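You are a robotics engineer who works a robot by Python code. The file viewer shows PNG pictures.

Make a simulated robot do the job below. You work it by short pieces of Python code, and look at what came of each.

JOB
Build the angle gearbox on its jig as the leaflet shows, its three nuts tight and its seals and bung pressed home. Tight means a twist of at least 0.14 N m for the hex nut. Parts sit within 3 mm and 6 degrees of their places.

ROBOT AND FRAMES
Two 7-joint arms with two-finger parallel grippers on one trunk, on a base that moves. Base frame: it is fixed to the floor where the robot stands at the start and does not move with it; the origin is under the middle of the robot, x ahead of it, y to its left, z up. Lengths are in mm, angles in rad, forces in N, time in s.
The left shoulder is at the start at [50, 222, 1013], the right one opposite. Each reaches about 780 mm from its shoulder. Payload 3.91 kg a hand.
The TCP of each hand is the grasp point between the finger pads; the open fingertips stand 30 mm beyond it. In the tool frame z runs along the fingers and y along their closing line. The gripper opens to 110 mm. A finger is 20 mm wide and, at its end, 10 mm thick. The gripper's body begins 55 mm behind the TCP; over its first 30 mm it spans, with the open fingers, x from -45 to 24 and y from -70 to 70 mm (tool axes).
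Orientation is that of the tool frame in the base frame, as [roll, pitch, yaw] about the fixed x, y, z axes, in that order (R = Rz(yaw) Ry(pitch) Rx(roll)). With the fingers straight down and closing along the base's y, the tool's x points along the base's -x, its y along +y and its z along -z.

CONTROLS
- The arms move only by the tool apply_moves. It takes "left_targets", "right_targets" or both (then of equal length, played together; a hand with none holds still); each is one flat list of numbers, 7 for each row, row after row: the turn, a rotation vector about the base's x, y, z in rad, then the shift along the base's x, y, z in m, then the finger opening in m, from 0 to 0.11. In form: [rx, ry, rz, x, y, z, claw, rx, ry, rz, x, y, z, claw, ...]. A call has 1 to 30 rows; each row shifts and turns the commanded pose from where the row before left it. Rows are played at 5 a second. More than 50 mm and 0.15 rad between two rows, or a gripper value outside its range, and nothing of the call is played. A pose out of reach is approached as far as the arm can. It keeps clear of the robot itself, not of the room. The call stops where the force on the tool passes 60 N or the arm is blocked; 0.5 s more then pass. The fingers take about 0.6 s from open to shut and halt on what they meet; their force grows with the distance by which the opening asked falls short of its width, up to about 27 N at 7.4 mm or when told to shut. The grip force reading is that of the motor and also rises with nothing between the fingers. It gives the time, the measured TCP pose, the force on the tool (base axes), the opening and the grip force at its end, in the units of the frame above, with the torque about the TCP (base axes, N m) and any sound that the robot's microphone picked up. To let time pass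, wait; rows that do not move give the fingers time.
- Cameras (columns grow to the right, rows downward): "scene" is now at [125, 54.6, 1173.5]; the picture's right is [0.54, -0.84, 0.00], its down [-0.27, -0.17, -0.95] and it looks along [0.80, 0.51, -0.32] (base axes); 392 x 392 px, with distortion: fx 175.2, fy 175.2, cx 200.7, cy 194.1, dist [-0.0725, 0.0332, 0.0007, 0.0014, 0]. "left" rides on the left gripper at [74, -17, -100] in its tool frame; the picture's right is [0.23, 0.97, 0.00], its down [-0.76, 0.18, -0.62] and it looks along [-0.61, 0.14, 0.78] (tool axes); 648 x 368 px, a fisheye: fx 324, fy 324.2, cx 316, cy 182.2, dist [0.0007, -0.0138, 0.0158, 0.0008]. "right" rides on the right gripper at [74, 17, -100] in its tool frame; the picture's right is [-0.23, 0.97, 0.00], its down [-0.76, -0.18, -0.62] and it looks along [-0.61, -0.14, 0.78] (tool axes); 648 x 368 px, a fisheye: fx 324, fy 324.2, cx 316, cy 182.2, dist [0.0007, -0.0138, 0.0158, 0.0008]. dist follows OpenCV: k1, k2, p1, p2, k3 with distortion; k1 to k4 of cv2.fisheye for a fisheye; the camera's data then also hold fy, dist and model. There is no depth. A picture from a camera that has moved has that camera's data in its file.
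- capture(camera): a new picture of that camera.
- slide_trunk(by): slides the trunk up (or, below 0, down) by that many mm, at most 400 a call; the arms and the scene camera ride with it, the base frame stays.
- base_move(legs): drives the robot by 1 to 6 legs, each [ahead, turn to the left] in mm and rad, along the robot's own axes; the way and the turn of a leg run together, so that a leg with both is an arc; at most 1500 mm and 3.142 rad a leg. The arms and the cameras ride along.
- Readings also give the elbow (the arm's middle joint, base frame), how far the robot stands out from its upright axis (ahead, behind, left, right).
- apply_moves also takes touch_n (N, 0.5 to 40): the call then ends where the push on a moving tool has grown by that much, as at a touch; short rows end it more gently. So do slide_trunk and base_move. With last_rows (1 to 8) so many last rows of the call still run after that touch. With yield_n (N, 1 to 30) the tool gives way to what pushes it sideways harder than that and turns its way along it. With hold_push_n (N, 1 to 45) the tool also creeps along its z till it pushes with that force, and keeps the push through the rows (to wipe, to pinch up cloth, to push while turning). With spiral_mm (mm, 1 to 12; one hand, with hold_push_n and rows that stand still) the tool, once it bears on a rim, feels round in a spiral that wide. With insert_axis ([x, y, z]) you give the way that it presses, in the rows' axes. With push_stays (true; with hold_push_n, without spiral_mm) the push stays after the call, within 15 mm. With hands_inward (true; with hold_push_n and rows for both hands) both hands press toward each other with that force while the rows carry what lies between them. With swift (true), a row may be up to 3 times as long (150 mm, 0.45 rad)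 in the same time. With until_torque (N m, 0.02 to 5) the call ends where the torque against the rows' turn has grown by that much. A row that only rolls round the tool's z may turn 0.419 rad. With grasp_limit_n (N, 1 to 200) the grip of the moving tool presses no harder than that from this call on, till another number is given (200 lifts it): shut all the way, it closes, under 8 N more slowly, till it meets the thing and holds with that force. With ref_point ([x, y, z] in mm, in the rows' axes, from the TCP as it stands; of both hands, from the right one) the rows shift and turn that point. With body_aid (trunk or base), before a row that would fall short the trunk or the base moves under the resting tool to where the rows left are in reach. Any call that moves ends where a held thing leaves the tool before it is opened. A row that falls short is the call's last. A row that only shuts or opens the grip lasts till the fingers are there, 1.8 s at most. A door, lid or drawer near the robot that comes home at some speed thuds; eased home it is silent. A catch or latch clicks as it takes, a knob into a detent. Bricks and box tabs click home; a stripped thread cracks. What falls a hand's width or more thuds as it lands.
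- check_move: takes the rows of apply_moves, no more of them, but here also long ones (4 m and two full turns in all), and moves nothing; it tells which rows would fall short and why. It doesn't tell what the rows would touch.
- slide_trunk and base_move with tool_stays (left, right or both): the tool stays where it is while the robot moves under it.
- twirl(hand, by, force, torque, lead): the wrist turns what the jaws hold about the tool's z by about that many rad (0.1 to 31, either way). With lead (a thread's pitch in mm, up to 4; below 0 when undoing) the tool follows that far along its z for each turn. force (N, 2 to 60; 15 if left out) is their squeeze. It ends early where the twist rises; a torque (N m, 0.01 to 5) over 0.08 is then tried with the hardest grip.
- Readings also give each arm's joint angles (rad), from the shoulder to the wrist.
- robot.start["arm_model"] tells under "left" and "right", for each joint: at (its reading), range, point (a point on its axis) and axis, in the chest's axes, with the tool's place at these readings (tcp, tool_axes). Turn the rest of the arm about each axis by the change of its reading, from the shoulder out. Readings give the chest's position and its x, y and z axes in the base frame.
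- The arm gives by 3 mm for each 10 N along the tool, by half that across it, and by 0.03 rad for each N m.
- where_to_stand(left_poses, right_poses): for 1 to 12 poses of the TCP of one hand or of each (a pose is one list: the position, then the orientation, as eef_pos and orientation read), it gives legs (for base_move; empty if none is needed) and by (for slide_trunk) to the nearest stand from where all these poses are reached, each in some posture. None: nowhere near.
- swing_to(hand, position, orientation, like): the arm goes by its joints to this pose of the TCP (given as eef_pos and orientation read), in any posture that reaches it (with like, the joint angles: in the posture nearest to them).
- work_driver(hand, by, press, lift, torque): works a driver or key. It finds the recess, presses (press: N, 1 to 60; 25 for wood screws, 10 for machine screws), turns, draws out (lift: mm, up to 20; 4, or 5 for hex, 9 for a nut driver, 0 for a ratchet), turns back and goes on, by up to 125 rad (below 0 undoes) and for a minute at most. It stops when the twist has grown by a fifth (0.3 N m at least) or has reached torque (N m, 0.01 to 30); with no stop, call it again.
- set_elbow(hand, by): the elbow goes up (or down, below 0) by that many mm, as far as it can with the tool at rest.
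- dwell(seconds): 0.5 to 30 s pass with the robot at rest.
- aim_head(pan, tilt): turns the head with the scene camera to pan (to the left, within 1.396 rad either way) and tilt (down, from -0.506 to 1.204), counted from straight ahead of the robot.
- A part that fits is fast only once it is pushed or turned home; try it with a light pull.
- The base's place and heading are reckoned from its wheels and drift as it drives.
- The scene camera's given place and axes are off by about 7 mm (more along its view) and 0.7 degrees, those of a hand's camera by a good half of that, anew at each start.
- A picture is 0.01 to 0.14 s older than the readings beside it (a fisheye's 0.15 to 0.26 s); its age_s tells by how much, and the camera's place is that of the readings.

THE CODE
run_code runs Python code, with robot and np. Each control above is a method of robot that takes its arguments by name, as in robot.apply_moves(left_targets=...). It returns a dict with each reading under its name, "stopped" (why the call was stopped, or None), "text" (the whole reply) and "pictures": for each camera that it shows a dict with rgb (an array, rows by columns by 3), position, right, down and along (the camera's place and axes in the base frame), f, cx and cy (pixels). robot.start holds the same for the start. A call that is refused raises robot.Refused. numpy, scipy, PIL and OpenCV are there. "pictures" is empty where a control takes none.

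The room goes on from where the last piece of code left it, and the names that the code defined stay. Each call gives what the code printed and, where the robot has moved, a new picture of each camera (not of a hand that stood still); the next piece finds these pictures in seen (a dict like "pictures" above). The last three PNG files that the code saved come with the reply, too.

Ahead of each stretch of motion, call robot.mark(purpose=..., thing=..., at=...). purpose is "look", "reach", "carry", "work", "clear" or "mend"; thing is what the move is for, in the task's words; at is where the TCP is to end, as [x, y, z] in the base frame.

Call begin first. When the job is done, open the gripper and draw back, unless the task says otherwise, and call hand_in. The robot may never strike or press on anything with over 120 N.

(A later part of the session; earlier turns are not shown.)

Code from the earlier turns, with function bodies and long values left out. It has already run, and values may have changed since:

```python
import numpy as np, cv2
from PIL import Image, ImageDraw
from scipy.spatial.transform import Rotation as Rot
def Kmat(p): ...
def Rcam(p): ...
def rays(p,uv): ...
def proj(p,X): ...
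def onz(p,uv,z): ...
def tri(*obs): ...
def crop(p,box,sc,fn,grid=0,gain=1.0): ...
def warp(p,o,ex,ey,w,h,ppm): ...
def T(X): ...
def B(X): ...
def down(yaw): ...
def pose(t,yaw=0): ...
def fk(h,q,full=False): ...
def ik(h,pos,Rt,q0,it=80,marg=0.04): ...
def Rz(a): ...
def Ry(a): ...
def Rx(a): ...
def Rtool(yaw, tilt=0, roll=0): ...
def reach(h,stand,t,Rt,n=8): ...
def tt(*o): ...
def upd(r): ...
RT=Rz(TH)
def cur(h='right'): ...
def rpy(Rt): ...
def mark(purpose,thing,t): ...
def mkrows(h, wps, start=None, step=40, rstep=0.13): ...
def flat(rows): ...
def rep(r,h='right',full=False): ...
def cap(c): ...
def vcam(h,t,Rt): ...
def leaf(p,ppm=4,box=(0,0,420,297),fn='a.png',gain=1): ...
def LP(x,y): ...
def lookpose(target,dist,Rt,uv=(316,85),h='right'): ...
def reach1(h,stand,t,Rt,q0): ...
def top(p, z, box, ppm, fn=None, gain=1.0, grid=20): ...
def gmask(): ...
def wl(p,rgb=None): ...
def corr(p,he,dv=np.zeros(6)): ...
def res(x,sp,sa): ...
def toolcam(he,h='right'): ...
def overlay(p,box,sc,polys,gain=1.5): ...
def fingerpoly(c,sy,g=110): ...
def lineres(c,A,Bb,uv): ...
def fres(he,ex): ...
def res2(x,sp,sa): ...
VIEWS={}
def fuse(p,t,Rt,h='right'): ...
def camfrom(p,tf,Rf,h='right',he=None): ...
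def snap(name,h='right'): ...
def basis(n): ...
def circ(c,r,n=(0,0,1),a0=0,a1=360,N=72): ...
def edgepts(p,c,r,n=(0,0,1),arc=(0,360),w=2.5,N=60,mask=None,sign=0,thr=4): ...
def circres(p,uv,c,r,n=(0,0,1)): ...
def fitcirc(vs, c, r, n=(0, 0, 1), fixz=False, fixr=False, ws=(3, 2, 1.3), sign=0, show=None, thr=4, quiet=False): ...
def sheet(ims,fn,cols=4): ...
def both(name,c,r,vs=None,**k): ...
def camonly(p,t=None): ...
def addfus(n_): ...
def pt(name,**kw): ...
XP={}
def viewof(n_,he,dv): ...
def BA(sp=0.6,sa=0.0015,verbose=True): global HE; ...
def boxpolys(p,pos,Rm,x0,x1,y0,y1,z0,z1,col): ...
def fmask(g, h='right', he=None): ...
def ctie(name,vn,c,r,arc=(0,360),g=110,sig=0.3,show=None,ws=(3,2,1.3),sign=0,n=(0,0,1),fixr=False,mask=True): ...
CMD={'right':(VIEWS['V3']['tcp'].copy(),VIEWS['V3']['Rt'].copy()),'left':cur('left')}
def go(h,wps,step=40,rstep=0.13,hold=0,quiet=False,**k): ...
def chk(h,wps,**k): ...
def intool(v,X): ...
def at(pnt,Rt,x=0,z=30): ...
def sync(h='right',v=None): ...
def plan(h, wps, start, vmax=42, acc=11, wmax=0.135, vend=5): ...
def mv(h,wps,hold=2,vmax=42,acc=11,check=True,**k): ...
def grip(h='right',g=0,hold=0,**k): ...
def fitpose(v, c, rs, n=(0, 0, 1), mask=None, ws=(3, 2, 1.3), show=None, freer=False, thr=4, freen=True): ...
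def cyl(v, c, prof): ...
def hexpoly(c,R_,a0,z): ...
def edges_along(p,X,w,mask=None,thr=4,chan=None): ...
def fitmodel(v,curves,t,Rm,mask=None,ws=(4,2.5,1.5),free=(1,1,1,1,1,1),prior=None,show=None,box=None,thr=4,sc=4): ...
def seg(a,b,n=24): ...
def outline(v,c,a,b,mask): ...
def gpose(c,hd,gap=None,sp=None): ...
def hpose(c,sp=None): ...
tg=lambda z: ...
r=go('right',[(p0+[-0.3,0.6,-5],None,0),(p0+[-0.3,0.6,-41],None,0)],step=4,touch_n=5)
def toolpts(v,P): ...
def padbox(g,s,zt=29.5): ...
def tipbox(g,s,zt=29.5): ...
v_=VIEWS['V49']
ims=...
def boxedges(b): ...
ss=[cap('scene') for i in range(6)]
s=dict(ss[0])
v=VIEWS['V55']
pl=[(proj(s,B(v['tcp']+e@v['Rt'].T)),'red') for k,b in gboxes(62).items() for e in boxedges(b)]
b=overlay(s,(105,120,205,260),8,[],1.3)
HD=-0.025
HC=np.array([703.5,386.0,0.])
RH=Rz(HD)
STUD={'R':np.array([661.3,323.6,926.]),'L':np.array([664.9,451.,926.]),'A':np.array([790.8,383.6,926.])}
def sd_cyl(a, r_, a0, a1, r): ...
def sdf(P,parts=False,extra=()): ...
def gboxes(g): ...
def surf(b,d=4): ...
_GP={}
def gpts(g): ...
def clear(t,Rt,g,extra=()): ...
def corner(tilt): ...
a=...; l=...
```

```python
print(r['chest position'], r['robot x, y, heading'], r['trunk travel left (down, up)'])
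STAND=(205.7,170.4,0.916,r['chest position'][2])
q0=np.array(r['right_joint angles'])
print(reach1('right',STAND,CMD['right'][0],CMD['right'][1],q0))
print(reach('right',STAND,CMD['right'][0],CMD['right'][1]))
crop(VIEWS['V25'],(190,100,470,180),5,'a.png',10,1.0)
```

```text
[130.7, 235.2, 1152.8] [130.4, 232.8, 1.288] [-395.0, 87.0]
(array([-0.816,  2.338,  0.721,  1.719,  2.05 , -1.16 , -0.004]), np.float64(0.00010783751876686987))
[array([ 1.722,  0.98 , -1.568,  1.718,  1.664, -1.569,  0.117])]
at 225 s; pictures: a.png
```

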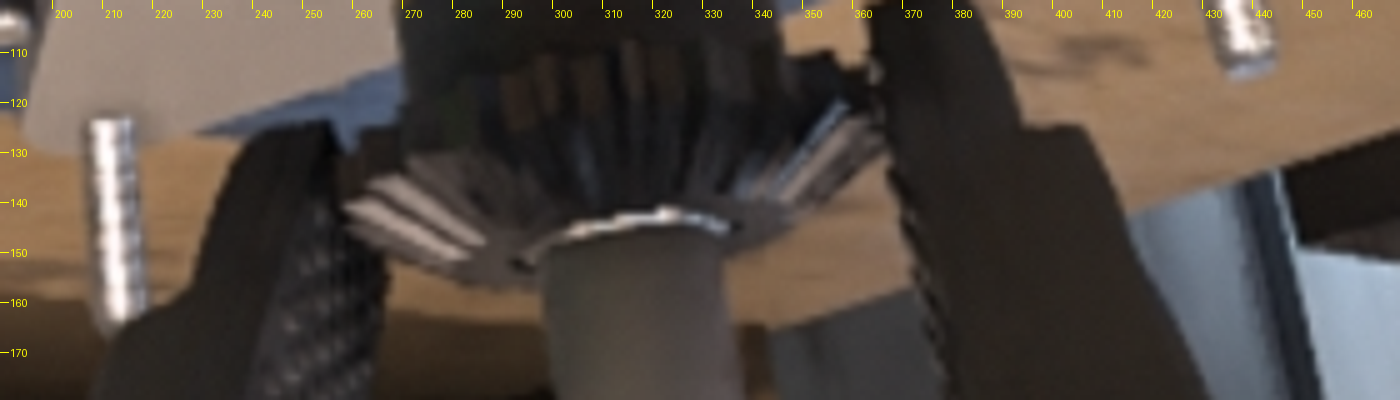

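```python
from scipy.spatial.transform import Slerp
def track(h,poses,q,stand=None,n=8):
    stand=stand or STAND; out=[]
    for (p0,R0),(p1,R1) in zip(poses[:-1],poses[1:]):
        sl=Slerp([0,1],Rot.from_matrix([R0,R1])); em=0
        for s in np.linspace(0,1,n+1)[1:]:
            q,e=reach1(h,stand,p0+(p1-p0)*s,sl(s).as_matrix(),q); em=max(em,e)
        out.append((q.round(2),round(float(em),3)))
    return out
def P_(pnt,yawdeg,tilt,dz=0): 
    Rt=Rtool(np.radians(yawdeg),tilt); return at(np.array(pnt,float)+[0,0,dz],Rt,*corner(tilt)),Rt
wA=[1099.5,137,863];wB=[1079.3,-128,863];wC=[739.5,-215.6,863]
up=(CMD['right'][0]+[0,-100,100],CMD['right'][1])
def show(name,poses):
    print(name)
    for o in track('right',[CMD['right'],up]+poses,q0)[1:]: print('   ',*o)
show('A top',[P_(wA,140,-0.4,100),P_(wA,185,-0.6),P_(wA,185,-0.7),P_(wA,185,-0.8)])
show('B top',[P_(wB,140,-0.4,100),P_(wB,163,-0.6),P_(wB,163,-0.7)])
show('C top',[P_(wC,120,-0.4,100),P_(wC,140,-0.6)])
show('sR top',[P_(STUD['R'],170,-0.4,100),P_(STUD['R'],235,-0.65),P_(STUD['R'],265,-0.65),P_(STUD['R'],295,-0.65)])
show('sR top neg',[P_(STUD['R'],0,-0.2,100),P_(STUD['R'],-65,-0.65),P_(STUD['R'],-95,-0.65),P_(STUD['R'],-125,-0.65)])
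show('sR under',[P_(STUD['R'],55,0.65),P_(STUD['R'],85,0.65),P_(STUD['R'],115,0.65)])
show('sL top',[P_(STUD['L'],130,-0.65),P_(STUD['L'],100,-0.65),P_(STUD['L'],70,-0.65)])
show('sA top',[P_(STUD['A'],0,-0.65),P_(STUD['A'],-30,-0.65),P_(STUD['A'],-60,-0.65)])
show('sA under',[P_(STUD['A'],120,0.65),P_(STUD['A'],150,0.65),P_(STUD['A'],180,0.65)])
```

```text
A top
    [-1.11  2.31  0.1   0.55  2.31 -1.04 -2.  ] 0.21
    [-1.11  2.15  0.08  0.88  2.19 -0.39 -2.59] 0.199
    [-1.11  2.14  0.07  0.93  1.93 -0.3  -2.33] 0.159
    [-1.11  2.11  0.09  0.92  1.64 -0.25 -2.06] 0.189
B top
    [-1.11  1.95  0.    0.31  2.49 -1.05 -2.56] 0.124
    [-1.11  1.82  0.    0.63  2.47 -0.5  -2.86] 0.108
    [-1.11  1.81  0.    0.68  2.33 -0.38 -2.73] 0.063
C top
    [ 1.4   2.53 -1.52  1.93  1.29 -1.41 -1.72] 0.001
    [ 0.97  2.43 -1.93  2.05  0.72 -0.65 -1.27] 0.007
sR top
    [-0.66  2.37  0.77  2.11  1.73 -1.44 -0.98] 0.0
    [-0.71  1.93  0.41  2.46  0.77 -0.93 -1.71] 0.0
    [-0.32  1.8   0.03  2.31  1.28 -0.58 -2.76] 0.0
    [-0.53  2.52 -0.24  2.07  0.61  0.48 -2.19] 0.016
sR top neg
    [-0.55  2.34  0.49  1.84  2.37 -1.26  1.41] 0.0
    [-0.45  1.98  0.06  2.07  2.36 -0.54  2.14] 0.0
    [-0.42  2.44 -0.2   2.31  2.48  0.12  2.63] 0.0
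    [-0.49  2.53 -0.26  2.43  2.82  0.48  2.73] 0.162
sR under
    [-0.75  1.9   0.46  2.46  0.78 -0.95  1.4 ] 0.001
    [-0.44  1.65  0.22  2.31  1.28 -0.73  0.32] 0.0
    [-0.6   1.76  0.34  2.07  2.04 -0.73 -0.77] 0.0
sL top
    [-1.11  2.53  0.97  1.76  1.65 -1.61 -0.37] 0.379
    [-1.11  2.53  0.94  1.61  1.92 -1.65 -0.02] 0.427
    [-1.11  2.53  0.87  1.48  2.21 -1.61  0.33] 0.428
sA top
    [-1.11  2.53  0.43  1.01  2.82 -1.5   0.8 ] 0.201
    [-1.11  2.32  0.55  1.13  2.82 -1.26  1.23] 0.205
    [-1.05  2.2   0.53  1.32  2.8  -0.91  1.65] 0.084
sA under
    [-1.11  2.14  0.67  1.32  2.67 -0.93 -1.42] 0.0
    [-1.11  2.32  0.55  1.13  2.82 -1.26 -1.92] 0.099
    [-1.11  2.49  0.45  1.03  2.82 -1.49 -2.35] 0.196
at 225 s; pictures: none, as the robot has not moved
```

```python
def mkarm(h):
    m=robot.start['arm_model'][h]; P=np.array(m['point'],float); A=np.array(m['axis'],float); A/=np.linalg.norm(A,axis=1)[:,None]; q=np.array(m['at']); tcp=np.array(m['tcp'],float); Rt=np.array(m['tool_axes']).T
    for j in range(7):
        Rj=Rot.from_rotvec(-q[j]*A[j]).as_matrix()
        for k in range(j+1,7): P[k]=P[j]+Rj@(P[k]-P[j]); A[k]=Rj@A[k]
        tcp=P[j]+Rj@(tcp-P[j]); Rt=Rj@Rt
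    return dict(P=P,A=np.round(A,2),tcp=tcp,Rt=np.round(Rt,2),rng=np.array(m['range']))
ARM={h:mkarm(h) for h in('left','right')}
for h in ARM: print(ARM[h]['P'].round(1).tolist(),ARM[h]['A'].tolist(),ARM[h]['tcp'].round(1),ARM[h]['Rt'].tolist(),ARM[h]['rng'].round(2).tolist())
print(r['chest axes'])
```

```text
[[50.0, 157.8, 0.0], [50.0, 222.2, 0.0], [50.0, 222.2, -89.3], [70.0, 222.2, -297.6], [50.0, 222.2, -389.8], [50.0, 222.2, -585.6], [50.0, 222.3, -640.6]] [[0.0, -1.0, 0.0], [1.0, 0.0, -0.0], [0.0, -0.0, 1.0], [0.0, -1.0, -0.0], [0.0, -0.0, 1.0], [0.0, -1.0, -0.0], [0.0, -0.0, 1.0]] [  50.   222.4 -775.6] [[-1.0, -0.0, -0.0], [-0.0, 1.0, 0.0], [0.0, 0.0, -1.0]] [[-1.15, 2.97], [-0.4, 2.57], [-2.57, 2.57], [0.03, 2.51], [-2.86, 2.86], [-2.01, 2.01], [-3.0, 3.0]]
[[50.0, -157.8, 0.0], [50.0, -222.2, 0.0], [50.0, -222.2, -89.3], [70.0, -222.2, -297.6], [50.0, -222.2, -389.8], [50.1, -222.2, -585.6], [50.1, -222.2, -640.6]] [[0.0, -1.0, 0.0], [-1.0, 0.0, -0.0], [0.0, 0.0, -1.0], [0.0, -1.0, -0.0], [0.0, 0.0, -1.0], [0.0, -1.0, -0.0], [-0.0, 0.0, -1.0]] [  50.1 -222.1 -775.6] [[-1.0, -0.0, -0.0], [-0.0, 1.0, 0.0], [0.0, 0.0, -1.0]] [[-1.15, 2.97], [-0.4, 2.57], [-2.57, 2.57], [0.03, 2.51], [-2.86, 2.86], [-2.01, 2.01], [-3.0, 3.0]]
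[[0.278, 0.9606, -0.001], [-0.9606, 0.278, 0.0004], [0.0007, 0.0009, 1.0]]
at 225 s; pictures: none, as the robot has not moved
```

```python
PSI=np.linspace(-np.pi,np.pi,120,endpoint=False)
def aik(h,t,Rt,stand=None):
    # returns q[4,len(PSI),7], margin[4,len(PSI)], elbow[len(PSI),3] (T frame)
    su,sv,hd,cz=stand or STAND; s=1 if h=='left' else -1; Rc=Rz(hd); S=np.array([su,sv,cz])+Rc@np.array([50,s*222.2,0])
    W=Rc.T@(np.array(t)-Rt[:,2]*190-S); Rtc=Rc.T@Rt; D=np.linalg.norm(W)
    a=np.array([20,0,-297.6]); b=np.array([-20,0,-288.]); La,Lb=np.linalg.norm(a),np.linalg.norm(b)
    c=(D*D-La*La-Lb*Lb)/(2*La*Lb)
    if abs(c)>1: return None
    q4=np.arccos(c)+np.arctan2(20,297.6)+np.arctan2(20,288); R4=Ry(-q4); w0=a+R4@b
    e=W/D; e0=w0/D; n0=np.array([0,1.,0]); ref=np.cross(e,[0,0,1.]); ref/=np.linalg.norm(ref)
    n=np.cos(PSI)[:,None]*ref+np.sin(PSI)[:,None]*np.cross(e,ref)
    F0=np.stack([e0,n0,np.cross(e0,n0)],1); F=np.stack([np.broadcast_to(e,n.shape),n,np.cross(e,n)],2); Rs=F@F0.T
    eu=Rot.from_matrix(Rs).as_euler('YXZ'); sh=[np.stack([-eu[:,0],s*eu[:,1],s*eu[:,2]],1),np.stack([-eu[:,0]+np.pi,s*(np.pi-eu[:,1]),s*eu[:,2]+np.pi],1)]
    Rw=np.transpose(Rs@R4,(0,2,1))@Rtc@np.diag([-1,1,-1.]); ew=Rot.from_matrix(Rw).as_euler('ZYZ'); wr=[np.stack([s*ew[:,0],-ew[:,1],s*ew[:,2]],1),np.stack([s*ew[:,0]+np.pi,ew[:,1],s*ew[:,2]+np.pi],1)]
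    q=np.array([np.c_[x,np.full(len(PSI),q4),y] for x in sh for y in wr]); rng=ARM[h]['rng']; mid=rng.mean(1); q=(q-mid+np.pi)%(2*np.pi)-np.pi+mid
    mg=np.minimum(q-rng[:,0],rng[:,1]-q).min(-1); E=S+(Rs@a)@Rc.T
    return q,mg,E
import warnings; warnings.filterwarnings('ignore')
def best(h,t,Rt,stand=None,zmin=980):
    o=aik(h,t,Rt,stand)
    if o is None: return 'far'
    q,mg,E=o; mg=np.where(E[:,2]>zmin,mg,-9); s=''
    for k in range(4):
        ok=mg[k]>0.05
        if ok.any(): i=mg[k].argmax(); s+=f"\n      br{k} n={ok.sum()} psi {PSI[ok].min():.1f}..{PSI[ok].max():.1f} m={mg[k,i]:.2f} q={q[k,i].round(2).tolist()} E={E[i].round(0).tolist()}"
    return s or 'none'
q,mg,E=aik('right',*cur('right')); k,i=np.unravel_index(np.abs(q-q0).sum(-1).argmin(),mg.shape); print(k,PSI[i],q[k,i].round(2),q0,E[i])
for nm,p,y,t in [('wA',wA,185,-.65),('wA',wA,5,.65),('wB',wB,163,-.65),('wC',wC,140,-.65),('sR',STUD['R'],235,-.65),('sR',STUD['R'],295,-.65),('sR',STUD['R'],55,.65),('sR',STUD['R'],115,.65),('sL',STUD['L'],130,-.65),('sL',STUD['L'],70,-.65),('sL',STUD['L'],-50,.65),('sA',STUD['A'],0,-.65),('sA',STUD['A'],-60,-.65),('sA',STUD['A'],120,.65),('sA',STUD['A'],180,.65)]:
    print(nm,y,t,best('right',*P_(p,y,t)))
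```

```text
2 1.0471975511965974 [-0.82  2.33  0.73  1.72  2.04 -1.17 -0.  ] [-0.81   2.334  0.719  1.731  2.046 -1.159  0.003] [ 678.041   82.257 1288.226]
wA 185 -0.65 
      br0 n=72 psi -2.5..2.5 m=0.28 q=[1.35, 1.07, -1.73, 0.53, 1.57, -0.69, -2.72] E=[707.0, 46.0, 1115.0]
      br1 n=81 psi -2.7..2.7 m=0.50 q=[1.18, 0.56, 1.27, 0.53, 2.34, 0.9, -0.29] E=[688.0, 149.0, 1066.0]
wA 5 0.65 
      br0 n=96 psi -3.1..3.1 m=0.50 q=[0.95, 0.72, 0.44, 0.53, -0.0, -1.0, 0.0] E=[688.0, 100.0, 1041.0]
      br1 n=72 psi -2.5..2.5 m=0.28 q=[1.35, 1.07, -1.73, 0.53, -1.58, 0.69, -2.72] E=[707.0, 46.0, 1115.0]
wB 163 -0.65 
      br0 n=64 psi -2.3..2.3 m=0.16 q=[0.86, 1.34, -1.12, 0.38, 1.56, -0.71, -2.84] E=[682.0, -44.0, 1105.0]
      br1 n=81 psi -2.7..2.7 m=0.35 q=[0.97, 0.98, 1.34, 0.38, 2.48, 0.88, -0.18] E=[694.0, 16.0, 1072.0]
wC 140 -0.65 
      br0 n=40 psi -2.1..2.1 m=0.43 q=[0.89, 0.43, 1.94, 2.08, -0.49, -1.43, 2.23] E=[646.0, 146.0, 981.0]
      br1 n=40 psi -2.1..2.1 m=0.41 q=[1.78, 0.74, 1.94, 2.08, 2.46, 0.95, -1.64] E=[707.0, 106.0, 1189.0]
      br2 n=37 psi -0.9..1.0 m=0.32 q=[-0.25, 2.24, -1.56, 2.08, -0.34, -0.53, 0.48] E=[633.0, -41.0, 1316.0]
      br3 n=26 psi -0.9..1.0 m=0.29 q=[-0.74, 2.27, -1.37, 2.08, 2.56, 0.67, -2.15] E=[678.0, 26.0, 1281.0]
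sR 235 -0.65 
      br0 n=16 psi 1.4..2.1 m=0.06 q=[2.12, 1.35, -2.37, 2.46, 0.8, -1.05, -1.85] E=[686.0, -40.0, 1182.0]
      br1 n=16 psi 1.4..2.1 m=0.06 q=[2.12, 1.35, -2.37, 2.46, -2.35, 1.05, 1.29] E=[686.0, -40.0, 1182.0]
      br2 n=16 psi 0.6..1.4 m=0.06 q=[-0.52, 2.49, 0.01, 2.46, 0.43, -0.58, -1.0] E=[637.0, 71.0, 1349.0]
      br3 n=16 psi 0.6..1.4 m=0.06 q=[-0.52, 2.49, 0.01, 2.46, -2.71, 0.58, 2.14] E=[637.0, 71.0, 1349.0]
sR 295 -0.65 
      br0 n=25 psi -0.9..2.2 m=0.45 q=[1.75, 1.49, -1.93, 2.07, 1.9, -0.87, 2.45] E=[672.0, -71.0, 1154.0]
      br1 n=25 psi -0.9..2.2 m=0.45 q=[1.75, 1.49, -1.93, 2.07, -1.24, 0.87, -0.69] E=[672.0, -71.0, 1154.0]
      br2 n=14 psi 0.4..1.4 m=0.45 q=[-0.45, 2.01, 0.04, 2.07, 2.41, -0.52, 2.1] E=[670.0, -31.0, 1259.0]
      br3 n=20 psi 0.4..1.4 m=0.45 q=[-0.45, 2.1, -0.02, 2.07, -0.54, 0.47, -1.2] E=[667.0, -16.0, 1279.0]
sR 55 0.65 
      br0 n=16 psi 1.4..2.1 m=0.06 q=[2.12, 1.35, -2.37, 2.46, 0.8, -1.05, 1.29] E=[686.0, -40.0, 1182.0]
      br1 n=16 psi 1.4..2.1 m=0.06 q=[2.12, 1.35, -2.37, 2.46, -2.35, 1.05, -1.85] E=[686.0, -40.0, 1182.0]
      br2 n=16 psi 0.6..1.4 m=0.06 q=[-0.52, 2.49, 0.01, 2.46, 0.43, -0.58, 2.14] E=[637.0, 71.0, 1349.0]
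      br3 n=16 psi 0.6..1.4 m=0.06 q=[-0.52, 2.49, 0.01, 2.46, -2.71, 0.58, -1.0] E=[637.0, 71.0, 1349.0]
sR 115 0.65 
      br0 n=25 psi -0.9..2.2 m=0.45 q=[1.75, 1.49, -1.93, 2.07, 1.9, -0.87, -0.69] E=[672.0, -71.0, 1154.0]
      br1 n=25 psi -0.9..2.2 m=0.45 q=[1.75, 1.49, -1.93, 2.07, -1.24, 0.87, 2.45] E=[672.0, -71.0, 1154.0]
      br2 n=14 psi 0.4..1.4 m=0.45 q=[-0.45, 2.01, 0.04, 2.07, 2.41, -0.52, -1.04] E=[670.0, -31.0, 1259.0]
      br3 n=20 psi 0.4..1.4 m=0.45 q=[-0.45, 2.1, -0.02, 2.07, -0.54, 0.47, 1.95] E=[667.0, -16.0, 1279.0]
sL 130 -0.65 
      br0 n=14 psi 0.6..1.3 m=0.31 q=[1.85, 0.16, -2.25, 1.21, 1.79, -1.69, -0.47] E=[613.0, 284.0, 1223.0]
      br1 n=14 psi 0.6..1.3 m=0.31 q=[1.85, 0.16, -2.25, 1.21, -1.35, 1.69, 2.67] E=[613.0, 284.0, 1223.0]
sL 70 -0.65 
      br0 n=10 psi -1.0..0.7 m=0.10 q=[1.68, -0.28, 2.44, 0.51, -2.61, -1.91, -0.38] E=[533.0, 347.0, 1169.0]
      br1 n=7 psi -1.0..-0.7 m=0.10 q=[1.68, -0.28, 2.44, 0.51, 0.53, 1.91, 2.77] E=[533.0, 347.0, 1169.0]
sL -50 0.65 
      br0 n=14 psi 0.6..1.3 m=0.31 q=[1.85, 0.16, -2.25, 1.21, 1.79, -1.69, 2.67] E=[613.0, 284.0, 1223.0]
      br1 n=14 psi 0.6..1.3 m=0.31 q=[1.85, 0.16, -2.25, 1.21, -1.35, 1.69, -0.47] E=[613.0, 284.0, 1223.0]
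sA 0 -0.65 far
sA -60 -0.65 
      br0 n=54 psi -1.6..2.7 m=0.81 q=[1.32, 1.13, -1.36, 1.32, 2.05, -1.2, 2.03] E=[705.0, 28.0, 1121.0]
      br1 n=54 psi -1.6..2.7 m=0.88 q=[1.54, 1.13, -1.68, 1.32, -0.95, 1.12, -1.17] E=[707.0, 30.0, 1146.0]
      br2 n=3 psi 0.4..1.0 m=0.09 q=[-1.06, 2.18, 0.57, 1.32, 2.76, -0.91, 1.67] E=[701.0, 60.0, 1225.0]
      br3 n=13 psi 0.4..1.0 m=0.20 q=[-0.95, 2.36, 0.23, 1.32, 0.02, 0.88, -1.72] E=[689.0, 95.0, 1261.0]
sA 120 0.65 
      br0 n=54 psi -1.6..2.7 m=0.81 q=[1.32, 1.13, -1.36, 1.32, 2.05, -1.2, -1.12] E=[705.0, 28.0, 1121.0]
      br1 n=54 psi -1.6..2.7 m=0.88 q=[1.54, 1.13, -1.68, 1.32, -0.95, 1.12, 1.97] E=[707.0, 30.0, 1146.0]
      br2 n=3 psi 0.4..1.0 m=0.09 q=[-1.06, 2.18, 0.57, 1.32, 2.76, -0.91, -1.47] E=[701.0, 60.0, 1225.0]
      br3 n=13 psi 0.4..1.0 m=0.20 q=[-0.95, 2.36, 0.23, 1.32, 0.02, 0.88, 1.42] E=[689.0, 95.0, 1261.0]
sA 180 0.65 far
at 225 s; pictures: none, as the robot has not moved
```

```python
def lst(h,t,Rt,k=0,stand=None,st=3,zmin=980):
    o=aik(h,t,Rt,stand)
    if o is None: print('far'); return
    q,mg,E=o
    for i in range(0,len(PSI),st):
        if mg[k,i]>0.03 and E[i,2]>zmin: print('  %.2f m=%.2f'%(PSI[i],mg[k,i]),q[k,i].round(2).tolist(),E[i].round(0).tolist())
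for nm,p,y,t in [('wC',wC,150,-.6),('sL',STUD['L'],115,-.6),('sR',STUD['R'],250,-.65),('wB',wB,145,-.72),('wA',wA,205,-.72),('sA',STUD['A'],310,-.72)]:
    print(nm); lst('right',*P_(p,y,t))
a=top(VIEWS['V22'],863.5,(700,780,-270,-170),6,None,1.5); b=top(VIEWS['V23'],863.5,(700,780,-270,-170),6,None,1.5);c=top(VIEWS['V48'],863.5,(700,780,-270,-170),6,None,1.5); sheet([a,b,c],'a.png',3)
```

```text
47 [2.26, 0.89, 1.75, 2.04, -0.84, -0.83, 1.13] [688.0, 34.0, 1260.0]
  -0.63 m=0.47 [2.47, 0.91, 1.67, 2.04, -0.82, -0.73, 1.0] [673.0, 9.0, 1283.0]
  -0.47 m=0.28 [2.68, 0.91, 1.59, 2.04, -0.78, -0.63, 0.85] [654.0, -17.0, 1302.0]
  -0.31 m=0.07 [2.9, 0.91, 1.5, 2.04, -0.71, -0.54, 0.67] [632.0, -45.0, 1315.0]
  1.88 m=0.03 [-1.12, 0.33, 1.31, 2.04, 0.75, -1.22, -2.39] [353.0, -190.0, 1028.0]
  2.04 m=0.17 [-0.99, 0.3, 1.36, 2.04, 0.7, -1.31, -2.5] [356.0, -172.0, 995.0]
sL
  0.63 m=0.07 [1.92, 0.06, -2.49, 1.07, 2.14, -1.61, -0.42] [591.0, 297.0, 1239.0]
  0.79 m=0.22 [1.87, 0.12, -2.35, 1.07, 2.01, -1.68, -0.38] [605.0, 290.0, 1226.0]
  0.94 m=0.25 [1.8, 0.17, -2.21, 1.07, 1.88, -1.76, -0.35] [617.0, 284.0, 1210.0]
  1.10 m=0.17 [1.74, 0.21, -2.06, 1.07, 1.75, -1.84, -0.33] [627.0, 279.0, 1192.0]
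  1.26 m=0.09 [1.66, 0.25, -1.9, 1.07, 1.62, -1.92, -0.32] [633.0, 274.0, 1173.0]
sR
  1.41 m=0.05 [2.28, 1.47, -2.51, 2.4, 0.97, -0.86, -2.31] [672.0, -71.0, 1169.0]
  1.57 m=0.11 [0.61, 1.48, -0.78, 2.4, 0.98, -0.99, -2.42] [668.0, -77.0, 1128.0]
  1.73 m=0.11 [0.14, 1.35, -0.25, 2.4, 0.98, -1.11, -2.51] [659.0, -79.0, 1087.0]
  1.88 m=0.11 [0.05, 1.21, -0.1, 2.4, 0.96, -1.23, -2.6] [648.0, -75.0, 1047.0]
  2.04 m=0.11 [0.03, 1.07, -0.02, 2.4, 0.93, -1.35, -2.69] [633.0, -65.0, 1009.0]
wB
  -3.14 m=0.36 [0.76, 0.98, 0.72, 0.44, -0.32, -0.93, -2.65] [686.0, 14.0, 1050.0]
  -2.98 m=0.31 [0.8, 0.95, 0.84, 0.44, -0.45, -0.92, -2.69] [687.0, 20.0, 1050.0]
  -2.83 m=0.28 [0.84, 0.93, 0.96, 0.44, -0.58, -0.9, -2.73] [689.0, 27.0, 1052.0]
  -2.67 m=0.24 [0.89, 0.91, 1.07, 0.44, -0.71, -0.88, -2.76] [691.0, 33.0, 1054.0]
  -2.51 m=0.21 [0.94, 0.9, 1.19, 0.44, -0.84, -0.86, -2.79] [693.0, 38.0, 1058.0]
  -2.36 m=0.18 [0.99, 0.89, 1.3, 0.44, -0.97, -0.83, -2.82] [695.0, 43.0, 1062.0]
  -2.20 m=0.16 [1.04, 0.88, 1.42, 0.44, -1.11, -0.8, -2.85] [697.0, 47.0, 1067.0]
  -2.04 m=0.14 [1.09, 0.88, 1.53, 0.44, -1.25, -0.77, -2.86] [699.0, 51.0, 1073.0]
  -1.88 m=0.13 [1.15, 0.88, 1.64, 0.44, -1.4, -0.73, -2.88] [701.0, 53.0, 1079.0]
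  -1.73 m=0.12 [1.2, 0.88, 1.76, 0.44, -1.55, -0.7, -2.88] [702.0, 54.0, 1086.0]
  -1.57 m=0.12 [1.25, 0.89, 1.87, 0.44, -1.7, -0.67, -2.88] [704.0, 54.0, 1093.0]
  -1.41 m=0.14 [1.3, 0.9, 1.98, 0.44, -1.86, -0.63, -2.87] [705.0, 54.0, 1099.0]
  -1.26 m=0.16 [1.35, 0.92, 2.1, 0.44, -2.03, -0.6, -2.84] [706.0, 52.0, 1106.0]
  -1.10 m=0.19 [1.39, 0.94, 2.21, 0.44, -2.22, -0.57, -2.81] [707.0, 49.0, 1112.0]
  -0.94 m=0.23 [1.44, 0.96, 2.33, 0.44, -2.41, -0.54, -2.77] [707.0, 45.0, 1118.0]
  -0.79 m=0.11 [1.48, 0.98, 2.45, 0.44, -2.61, -0.52, -2.71] [707.0, 41.0, 1123.0]
  0.63 m=0.13 [1.47, 1.26, -2.43, 0.44, 1.87, -0.63, -2.22] [696.0, -15.0, 1127.0]
  0.79 m=0.36 [1.39, 1.28, -2.2, 0.44, 1.71, -0.66, -2.21] [694.0, -20.0, 1123.0]
  0.94 m=0.40 [1.28, 1.3, -1.95, 0.44, 1.55, -0.7, -2.2] [692.0, -24.0, 1118.0]
  1.10 m=0.40 [1.16, 1.31, -1.67, 0.44, 1.4, -0.73, -2.21] [690.0, -27.0, 1112.0]
  1.26 m=0.40 [1.03, 1.31, -1.4, 0.44, 1.26, -0.77, -2.22] [688.0, -30.0, 1106.0]
  1.41 m=0.40 [0.91, 1.3, -1.13, 0.44, 1.12, -0.8, -2.24] [686.0, -31.0, 1099.0]
  1.57 m=0.40 [0.81, 1.28, -0.88, 0.44, 0.98, -0.83, -2.26] [685.0, -31.0, 1093.0]
  1.73 m=0.40 [0.73, 1.25, -0.65, 0.44, 0.85, -0.86, -2.29] [683.0, -30.0, 1086.0]
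  1.88 m=0.40 [0.68, 1.22, -0.45, 0.44, 0.71, -0.88, -2.32] [682.0, -28.0, 1079.0]
  2.04 m=0.40 [0.65, 1.19, -0.26, 0.44, 0.58, -0.9, -2.36] [682.0, -26.0, 1073.0]
  2.20 m=0.40 [0.63, 1.16, -0.09, 0.44, 0.45, -0.92, -2.4] [681.0, -22.0, 1067.0]
  2.36 m=0.40 [0.63, 1.13, 0.06, 0.44, 0.32, -0.93, -2.44] [681.0, -17.0, 1062.0]
  2.51 m=0.40 [0.64, 1.09, 0.2, 0.44, 0.2, -0.94, -2.48] [682.0, -12.0, 1058.0]
  2.67 m=0.40 [0.66, 1.06, 0.34, 0.44, 0.07, -0.94, -2.52] [682.0, -6.0, 1054.0]
  2.83 m=0.40 [0.69, 1.03, 0.47, 0.44, -0.06, -0.94, -2.56] [683.0, 0.0, 1052.0]
  2.98 m=0.40 [0.72, 1.0, 0.6, 0.44, -0.19, -0.94, -2.61] [684.0, 7.0, 1050.0]
wA
  -3.14 m=0.38 [0.88, 0.78, 0.53, 0.54, 0.33, -0.99, 2.62] [686.0, 77.0, 1035.0]
  -2.98 m=0.43 [0.91, 0.74, 0.66, 0.54, 0.21, -1.0, 2.57] [687.0, 86.0, 1036.0]
  -2.83 m=0.48 [0.95, 0.71, 0.79, 0.54, 0.08, -1.01, 2.52] [687.0, 95.0, 1038.0]
  -2.67 m=0.51 [0.99, 0.69, 0.91, 0.54, -0.04, -1.01, 2.47] [688.0, 104.0, 1041.0]
  -2.51 m=0.51 [1.03, 0.66, 1.04, 0.54, -0.16, -1.01, 2.42] [689.0, 111.0, 1046.0]
  -2.36 m=0.51 [1.08, 0.64, 1.16, 0.54, -0.29, -1.0, 2.37] [690.0, 118.0, 1052.0]
  -2.20 m=0.51 [1.12, 0.63, 1.28, 0.54, -0.41, -0.98, 2.33] [691.0, 124.0, 1059.0]
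  -2.04 m=0.51 [1.17, 0.62, 1.4, 0.54, -0.54, -0.96, 2.28] [693.0, 129.0, 1067.0]
  -1.88 m=0.51 [1.22, 0.62, 1.53, 0.54, -0.67, -0.94, 2.24] [694.0, 133.0, 1075.0]
  -1.73 m=0.51 [1.27, 0.62, 1.65, 0.54, -0.79, -0.91, 2.2] [696.0, 135.0, 1084.0]
  -1.57 m=0.51 [1.32, 0.62, 1.77, 0.54, -0.92, -0.88, 2.16] [698.0, 136.0, 1093.0]
  -1.41 m=0.51 [1.37, 0.63, 1.89, 0.54, -1.05, -0.84, 2.13] [700.0, 135.0, 1102.0]
  -1.26 m=0.51 [1.42, 0.65, 2.02, 0.54, -1.19, -0.8, 2.11] [702.0, 133.0, 1111.0]
  -1.10 m=0.42 [1.47, 0.67, 2.14, 0.54, -1.32, -0.76, 2.09] [704.0, 129.0, 1119.0]
  -0.94 m=0.30 [1.51, 0.69, 2.27, 0.54, -1.47, -0.72, 2.08] [705.0, 125.0, 1127.0]
  -0.79 m=0.17 [1.55, 0.72, 2.39, 0.54, -1.62, -0.68, 2.07] [707.0, 119.0, 1133.0]
  -0.63 m=0.05 [1.58, 0.75, 2.52, 0.54, -1.78, -0.64, 2.08] [708.0, 112.0, 1139.0]
  0.79 m=0.22 [1.53, 1.09, -2.34, 0.54, 2.61, -0.49, 2.7] [707.0, 35.0, 1133.0]
  0.94 m=0.23 [1.46, 1.12, -2.13, 0.54, 2.39, -0.51, 2.77] [706.0, 29.0, 1127.0]
  1.10 m=0.18 [1.37, 1.14, -1.9, 0.54, 2.19, -0.54, 2.82] [704.0, 25.0, 1119.0]
  1.26 m=0.14 [1.28, 1.15, -1.66, 0.54, 2.01, -0.58, 2.87] [703.0, 21.0, 1111.0]
  1.41 m=0.11 [1.18, 1.15, -1.42, 0.54, 1.83, -0.62, 2.89] [701.0, 19.0, 1102.0]
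  1.57 m=0.10 [1.08, 1.13, -1.18, 0.54, 1.67, -0.66, 2.9] [699.0, 18.0, 1093.0]
  1.73 m=0.10 [1.0, 1.11, -0.95, 0.54, 1.52, -0.71, 2.91] [697.0, 19.0, 1084.0]
  1.88 m=0.10 [0.93, 1.09, -0.74, 0.54, 1.38, -0.75, 2.9] [695.0, 21.0, 1075.0]
  2.04 m=0.12 [0.88, 1.05, -0.54, 0.54, 1.24, -0.79, 2.88] [693.0, 24.0, 1067.0]
  2.20 m=0.14 [0.85, 1.02, -0.36, 0.54, 1.1, -0.83, 2.86] [692.0, 29.0, 1059.0]
  2.36 m=0.17 [0.82, 0.98, -0.19, 0.54, 0.97, -0.86, 2.83] [690.0, 35.0, 1052.0]
  2.51 m=0.21 [0.82, 0.94, -0.03, 0.54, 0.84, -0.9, 2.8] [689.0, 42.0, 1046.0]
  2.67 m=0.24 [0.82, 0.89, 0.12, 0.54, 0.71, -0.93, 2.76] [688.0, 50.0, 1041.0]
  2.83 m=0.29 [0.83, 0.85, 0.26, 0.54, 0.58, -0.95, 2.72] [687.0, 59.0, 1038.0]
  2.98 m=0.33 [0.85, 0.82, 0.4, 0.54, 0.46, -0.97, 2.67] [687.0, 68.0, 1036.0]
sA
  -1.41 m=0.06 [1.56, -0.06, 1.76, 1.16, -1.17, -1.95, 0.74] [596.0, 310.0, 1147.0]
  -1.26 m=0.14 [1.65, -0.03, 1.9, 1.16, -1.31, -1.86, 0.71] [601.0, 306.0, 1169.0]
  -1.10 m=0.23 [1.72, -0.0, 2.03, 1.16, -1.45, -1.78, 0.7] [606.0, 299.0, 1189.0]
  -0.94 m=0.32 [1.8, 0.04, 2.16, 1.16, -1.58, -1.69, 0.69] [613.0, 289.0, 1208.0]
  -0.79 m=0.28 [1.86, 0.09, 2.29, 1.16, -1.71, -1.6, 0.7] [620.0, 276.0, 1225.0]
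  -0.63 m=0.15 [1.92, 0.15, 2.41, 1.16, -1.84, -1.52, 0.71] [628.0, 261.0, 1240.0]
  1.10 m=0.17 [1.85, 0.99, -2.27, 1.16, 2.69, -1.14, 1.53] [708.0, 65.0, 1189.0]
  1.26 m=0.34 [1.72, 1.04, -2.02, 1.16, 2.53, -1.18, 1.61] [710.0, 56.0, 1169.0]
  1.41 m=0.49 [1.56, 1.06, -1.75, 1.16, 2.37, -1.24, 1.68] [710.0, 50.0, 1147.0]
  1.57 m=0.64 [1.38, 1.07, -1.46, 1.16, 2.22, -1.3, 1.74] [708.0, 47.0, 1125.0]
  1.73 m=0.63 [1.21, 1.05, -1.18, 1.16, 2.08, -1.38, 1.79] [705.0, 48.0, 1102.0]
  1.88 m=0.55 [1.07, 1.01, -0.93, 1.16, 1.94, -1.45, 1.83] [701.0, 52.0, 1081.0]
  2.04 m=0.47 [0.96, 0.95, -0.71, 1.16, 1.81, -1.54, 1.86] [695.0, 59.0, 1060.0]
  2.20 m=0.38 [0.88, 0.88, -0.51, 1.16, 1.68, -1.62, 1.87] [689.0, 69.0, 1041.0]
  2.36 m=0.30 [0.83, 0.8, -0.34, 1.16, 1.55, -1.71, 1.88] [681.0, 82.0, 1024.0]
  2.51 m=0.21 [0.8, 0.72, -0.19, 1.16, 1.42, -1.8, 1.87] [673.0, 97.0, 1009.0]
  2.67 m=0.12 [0.79, 0.64, -0.05, 1.16, 1.28, -1.88, 1.85] [664.0, 114.0, 998.0]
  2.83 m=0.04 [0.79, 0.55, 0.09, 1.16, 1.14, -1.96, 1.82] [655.0, 132.0, 989.0]
at 225 s; pictures: a.png
```

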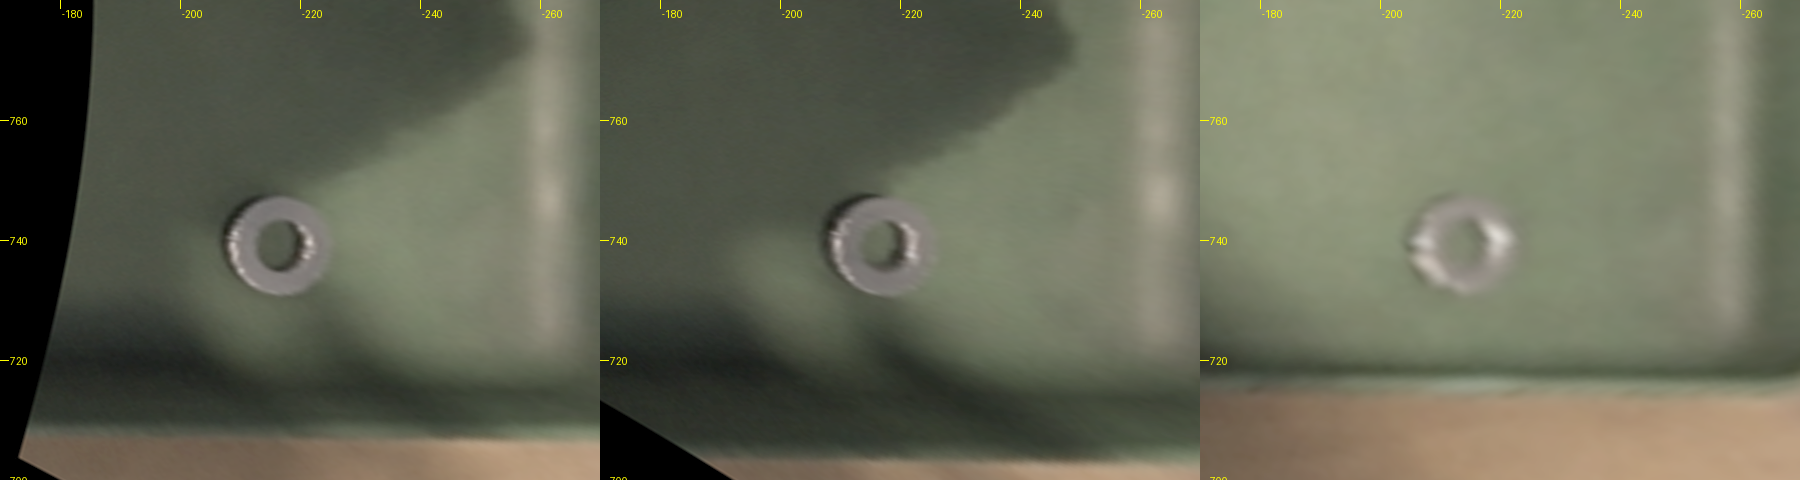

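```python
def near(X,n=4):
    o=[]
    for k,v_ in VIEWS.items():
        if 'tcp' not in v_ or 'position' not in v_: continue
        uv=proj(v_,B([X]))[0]; d=np.linalg.norm(B(X)-v_['position'])
        if np.dot(B(X)-v_['position'],v_['along'])>0 and 20<uv[0]<628 and 10<uv[1]<190: o.append((round(d),k))
    return sorted(o)[:n]
ims=[]
for nm,X in [('washA',XP['washA']),('washB',XP['washB']),('nutA',XP['nutA']),('nutB',XP['nutB']),('nutC',XP['nutC'])]:
    nn=near(X); print(nm,nn)
    for d,k in nn:
        im=top(VIEWS[k],X[2],(X[0]-15,X[0]+15,X[1]-15,X[1]+15),10,None,1.4,grid=5); ImageDraw.Draw(im).text((150,280),nm+k,fill='cyan'); ims.append(im)
sheet(ims,'a.png',4)
ims=[]
for nm in('sR','sL','sA'):
    X=XP[nm]; nn=near(X,6); print(nm,nn)
    for d,k in nn:
        v_=VIEWS[k]; c=proj(v_,B([X-[0,0,10]]))[0]; im=overlay(v_,(int(c[0])-30,int(c[1])-30,int(c[0])+30,int(c[1])+30),5,cyl(v_,X,[(3,897,926)]),1.0); ImageDraw.Draw(im).text((150,280),nm+k,fill='cyan'); ims.append(im)
sheet(ims,'b.png',6)
```

```text
washA [(305, 'V18'), (311, 'V17'), (380, 'V1'), (383, 'V38')]
washB [(177, 'V27'), (177, 'V28'), (220, 'V26'), (266, 'V18')]
nutA [(105, 'V18'), (117, 'V17'), (138, 'V9'), (139, 'V10')]
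nutB [(158, 'V26'), (209, 'V18'), (216, 'V17'), (244, 'V4')]
nutC [(273, 'V27'), (273, 'V28'), (309, 'V26'), (326, 'V43')]
sR [(84, 'V25'), (86, 'V20'), (86, 'V21'), (104, 'V12'), (196, 'V41'), (197, 'V40')]
sL [(148, 'V12'), (168, 'V11'), (171, 'V20'), (171, 'V21'), (186, 'V25'), (196, 'V31')]
sA [(214, 'V25'), (222, 'V20'), (222, 'V21'), (236, 'V31'), (237, 'V32'), (241, 'V55')]
at 225 s; pictures: a.png, b.png
```

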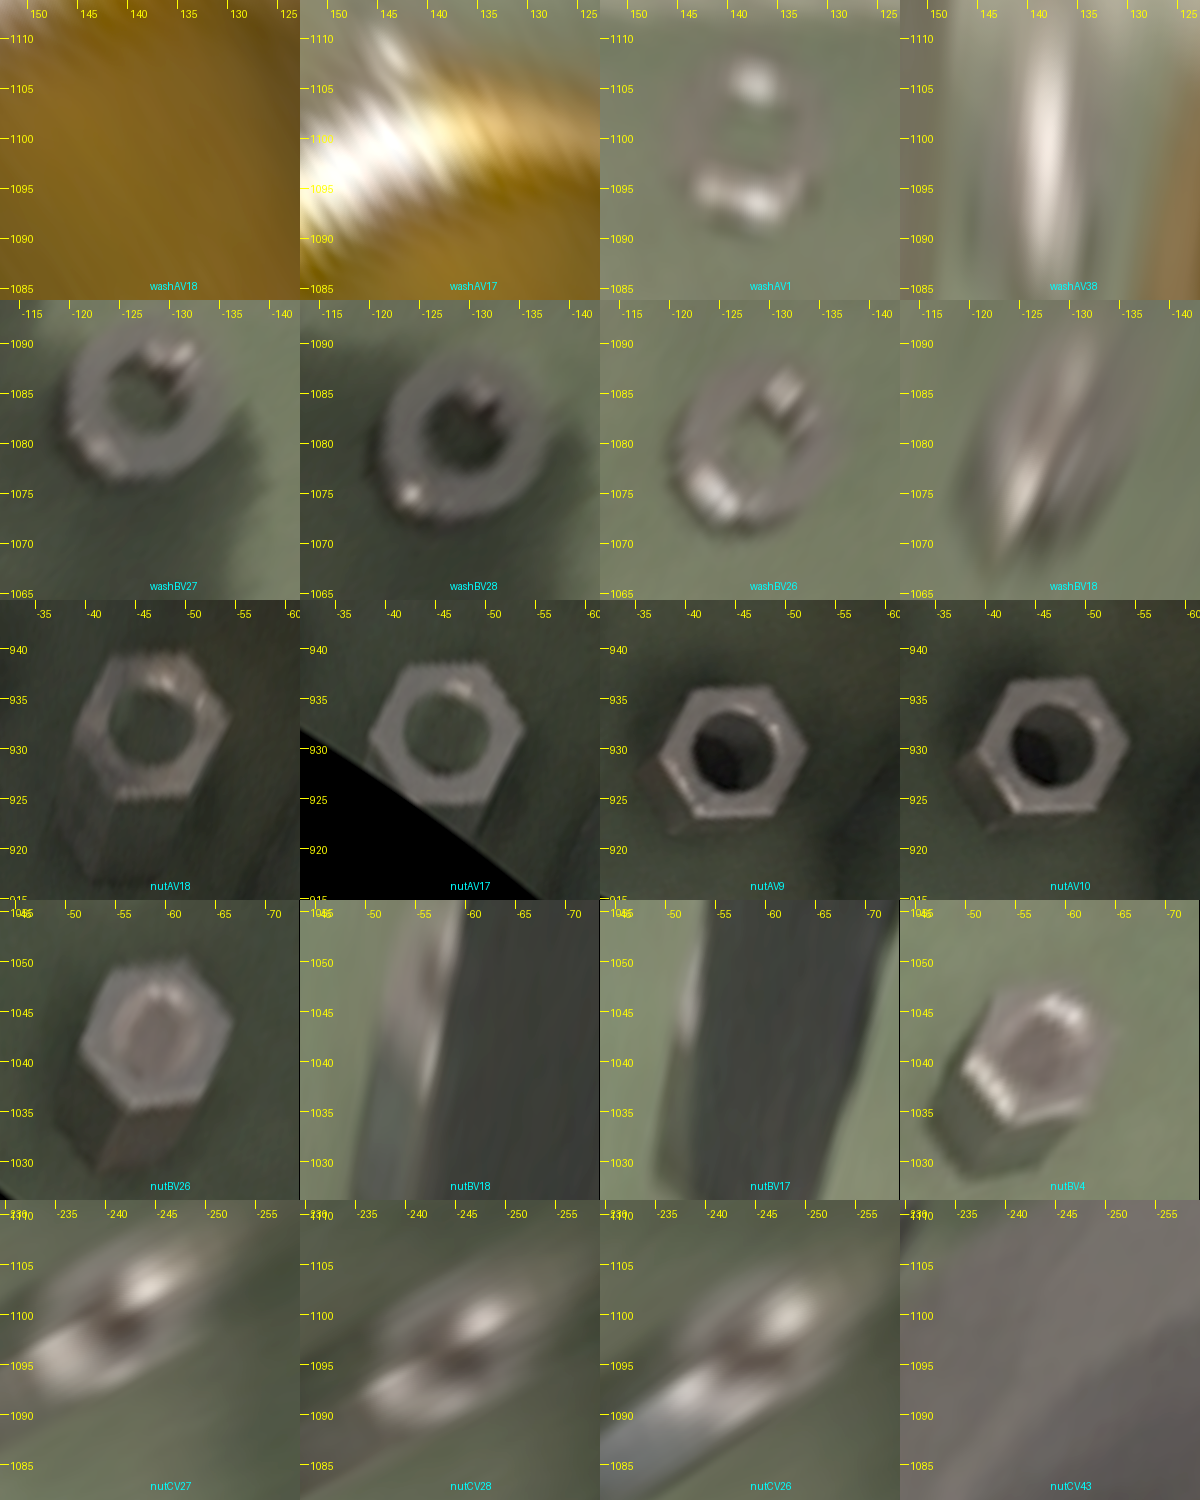

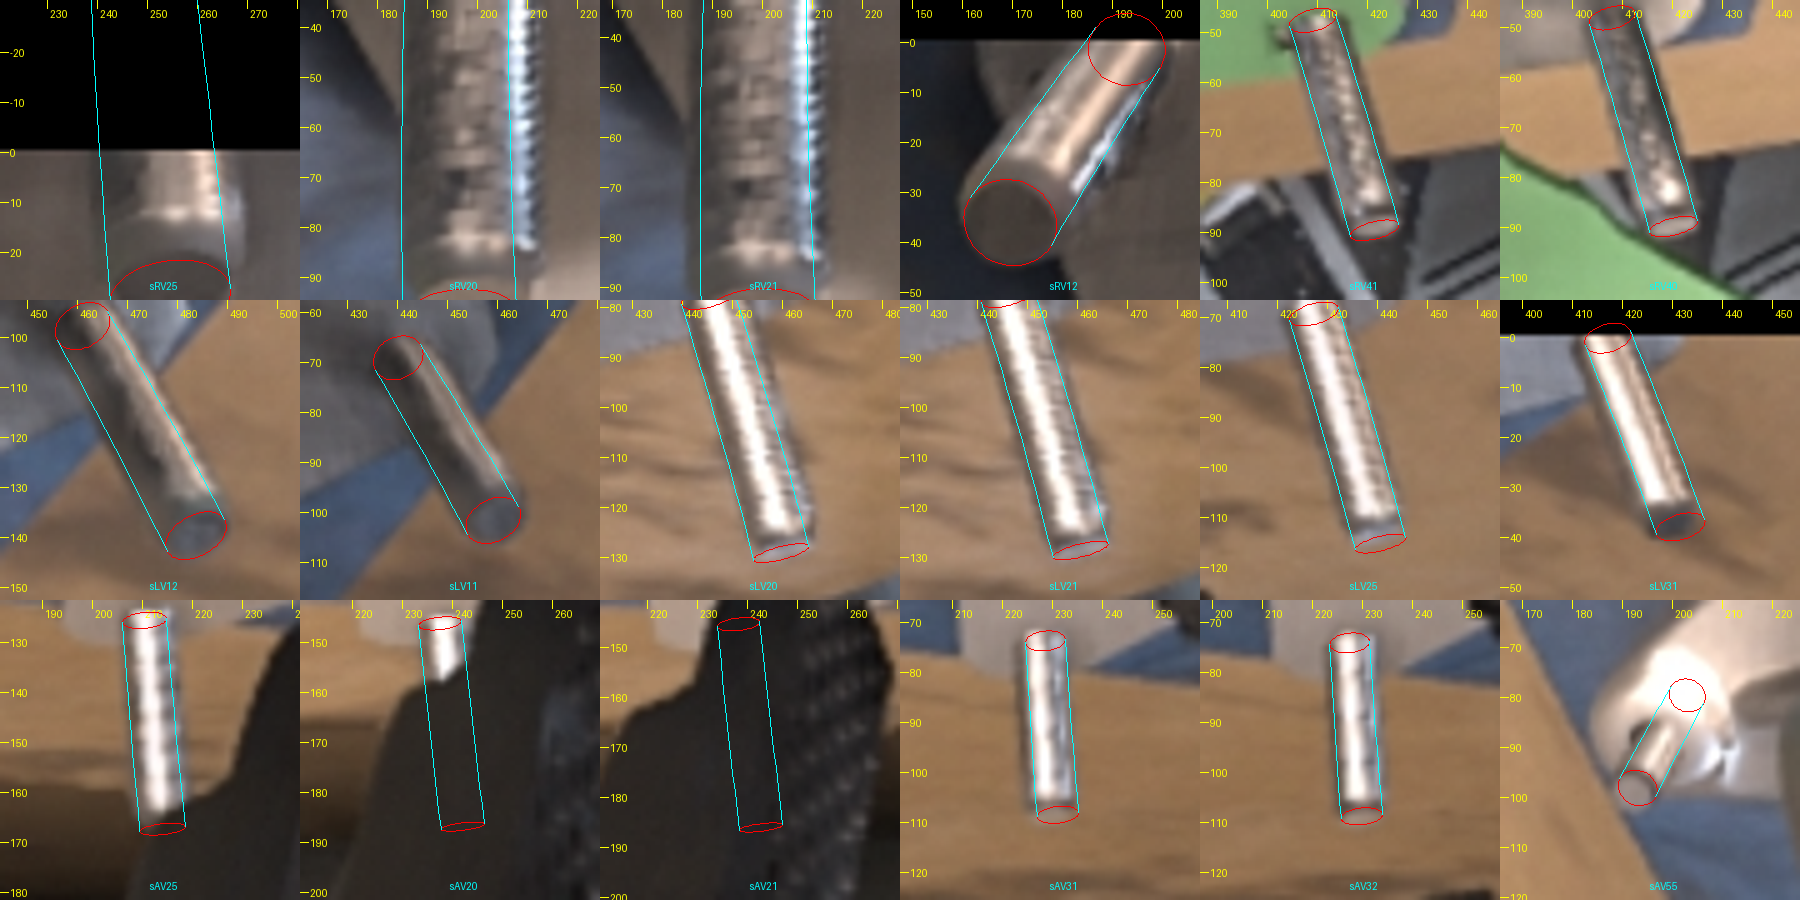

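```python
def swing(h,t,Rt,like=None):
    k=dict(hand=h,position=B(t).tolist(),orientation=Rot.from_matrix(RT@Rt).as_euler('xyz').tolist())
    if like is not None: k['like']=[float(x) for x in like]
    r=upd(robot.swing_to(**k)); CMD[h]=(np.array(t,float),Rt) if not r['stopped'] else cur(h); rep(r,h)
    p,Rm=cur(h); print('   meas-cmd',(p-CMD[h][0]).round(1),(Rot.from_matrix(Rm@CMD[h][1].T).as_rotvec()*1e3).round(0)); return r
def qat(h,t,Rt,psi,k=0,stand=None):
    q,mg,E=aik(h,t,Rt,stand); i=np.abs(PSI-psi).argmin(); return q[k,i],mg[k,i]
print(np.allclose(B([1,0,0]),RT@[1,0,0]))
PB=P_(wB,150,-0.67,35); print(qat('right',*P_(wB,150,-0.67),1.0),qat('right',*PB,1.0))
p0,R0=CMD['right']
mark('clear','housing',p0+[0,-70,70])
r=mv('right',[(p0+[0,0,1],None,80)],hold=1)
r=mv('right',[(p0+[0,-8,25],None,80),(p0+[10,-90,80],None,40)],hold=0)
v=snap('V56'); Image.fromarray(v['rgb']).resize((1296,736),Image.LANCZOS).save('a.png')
```

```text
True
(array([ 1.219,  1.291, -1.829,  0.357,  1.69 , -0.704, -2.463]), np.float64(0.32163798038983393)) (array([ 1.574,  1.362, -2.163,  0.491,  1.655, -0.749, -2.402]), np.float64(0.4027674389536746))
[226.4] right pos [ 704.4  380.8 1026.9] z [-0.     0.117 -0.993] y [-1.     0.028  0.004] F [ 0.1  0.7 -0.2] Tq [-0.   -0.03  0.  ] gap 79.8 grip 0.1 stop None
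   q [-0.812, 2.334, 0.719, 1.728, 2.047, -1.161, 0.0] elbow [ 678.   80. 1289.] right joints allow a turn about the tool's z of: [3.142, -2.967]
   meas-cmd [ 0.8 -1.8 -0.8] [0. 0. 0.]
[228.0] right pos [ 710.4  291.3 1105.7] z [ 0.003  0.123 -0.992] y [-1.     0.026  0.001] F [ 0.3 -0.6 -0.7] Tq [ 0.01 -0.01 -0.01] gap 40.0 grip 0.0 stop None
   q [-0.457, 2.063, 0.665, 1.864, 2.042, -1.463, -0.065] elbow [ 667.  -19. 1280.] right joints allow a turn about the tool's z of: [3.316, -2.967]
   meas-cmd [-3.2 -1.3 -1. ] [ 6. -3.  2.]
at 228 s; pictures: scene, right, a.png
```

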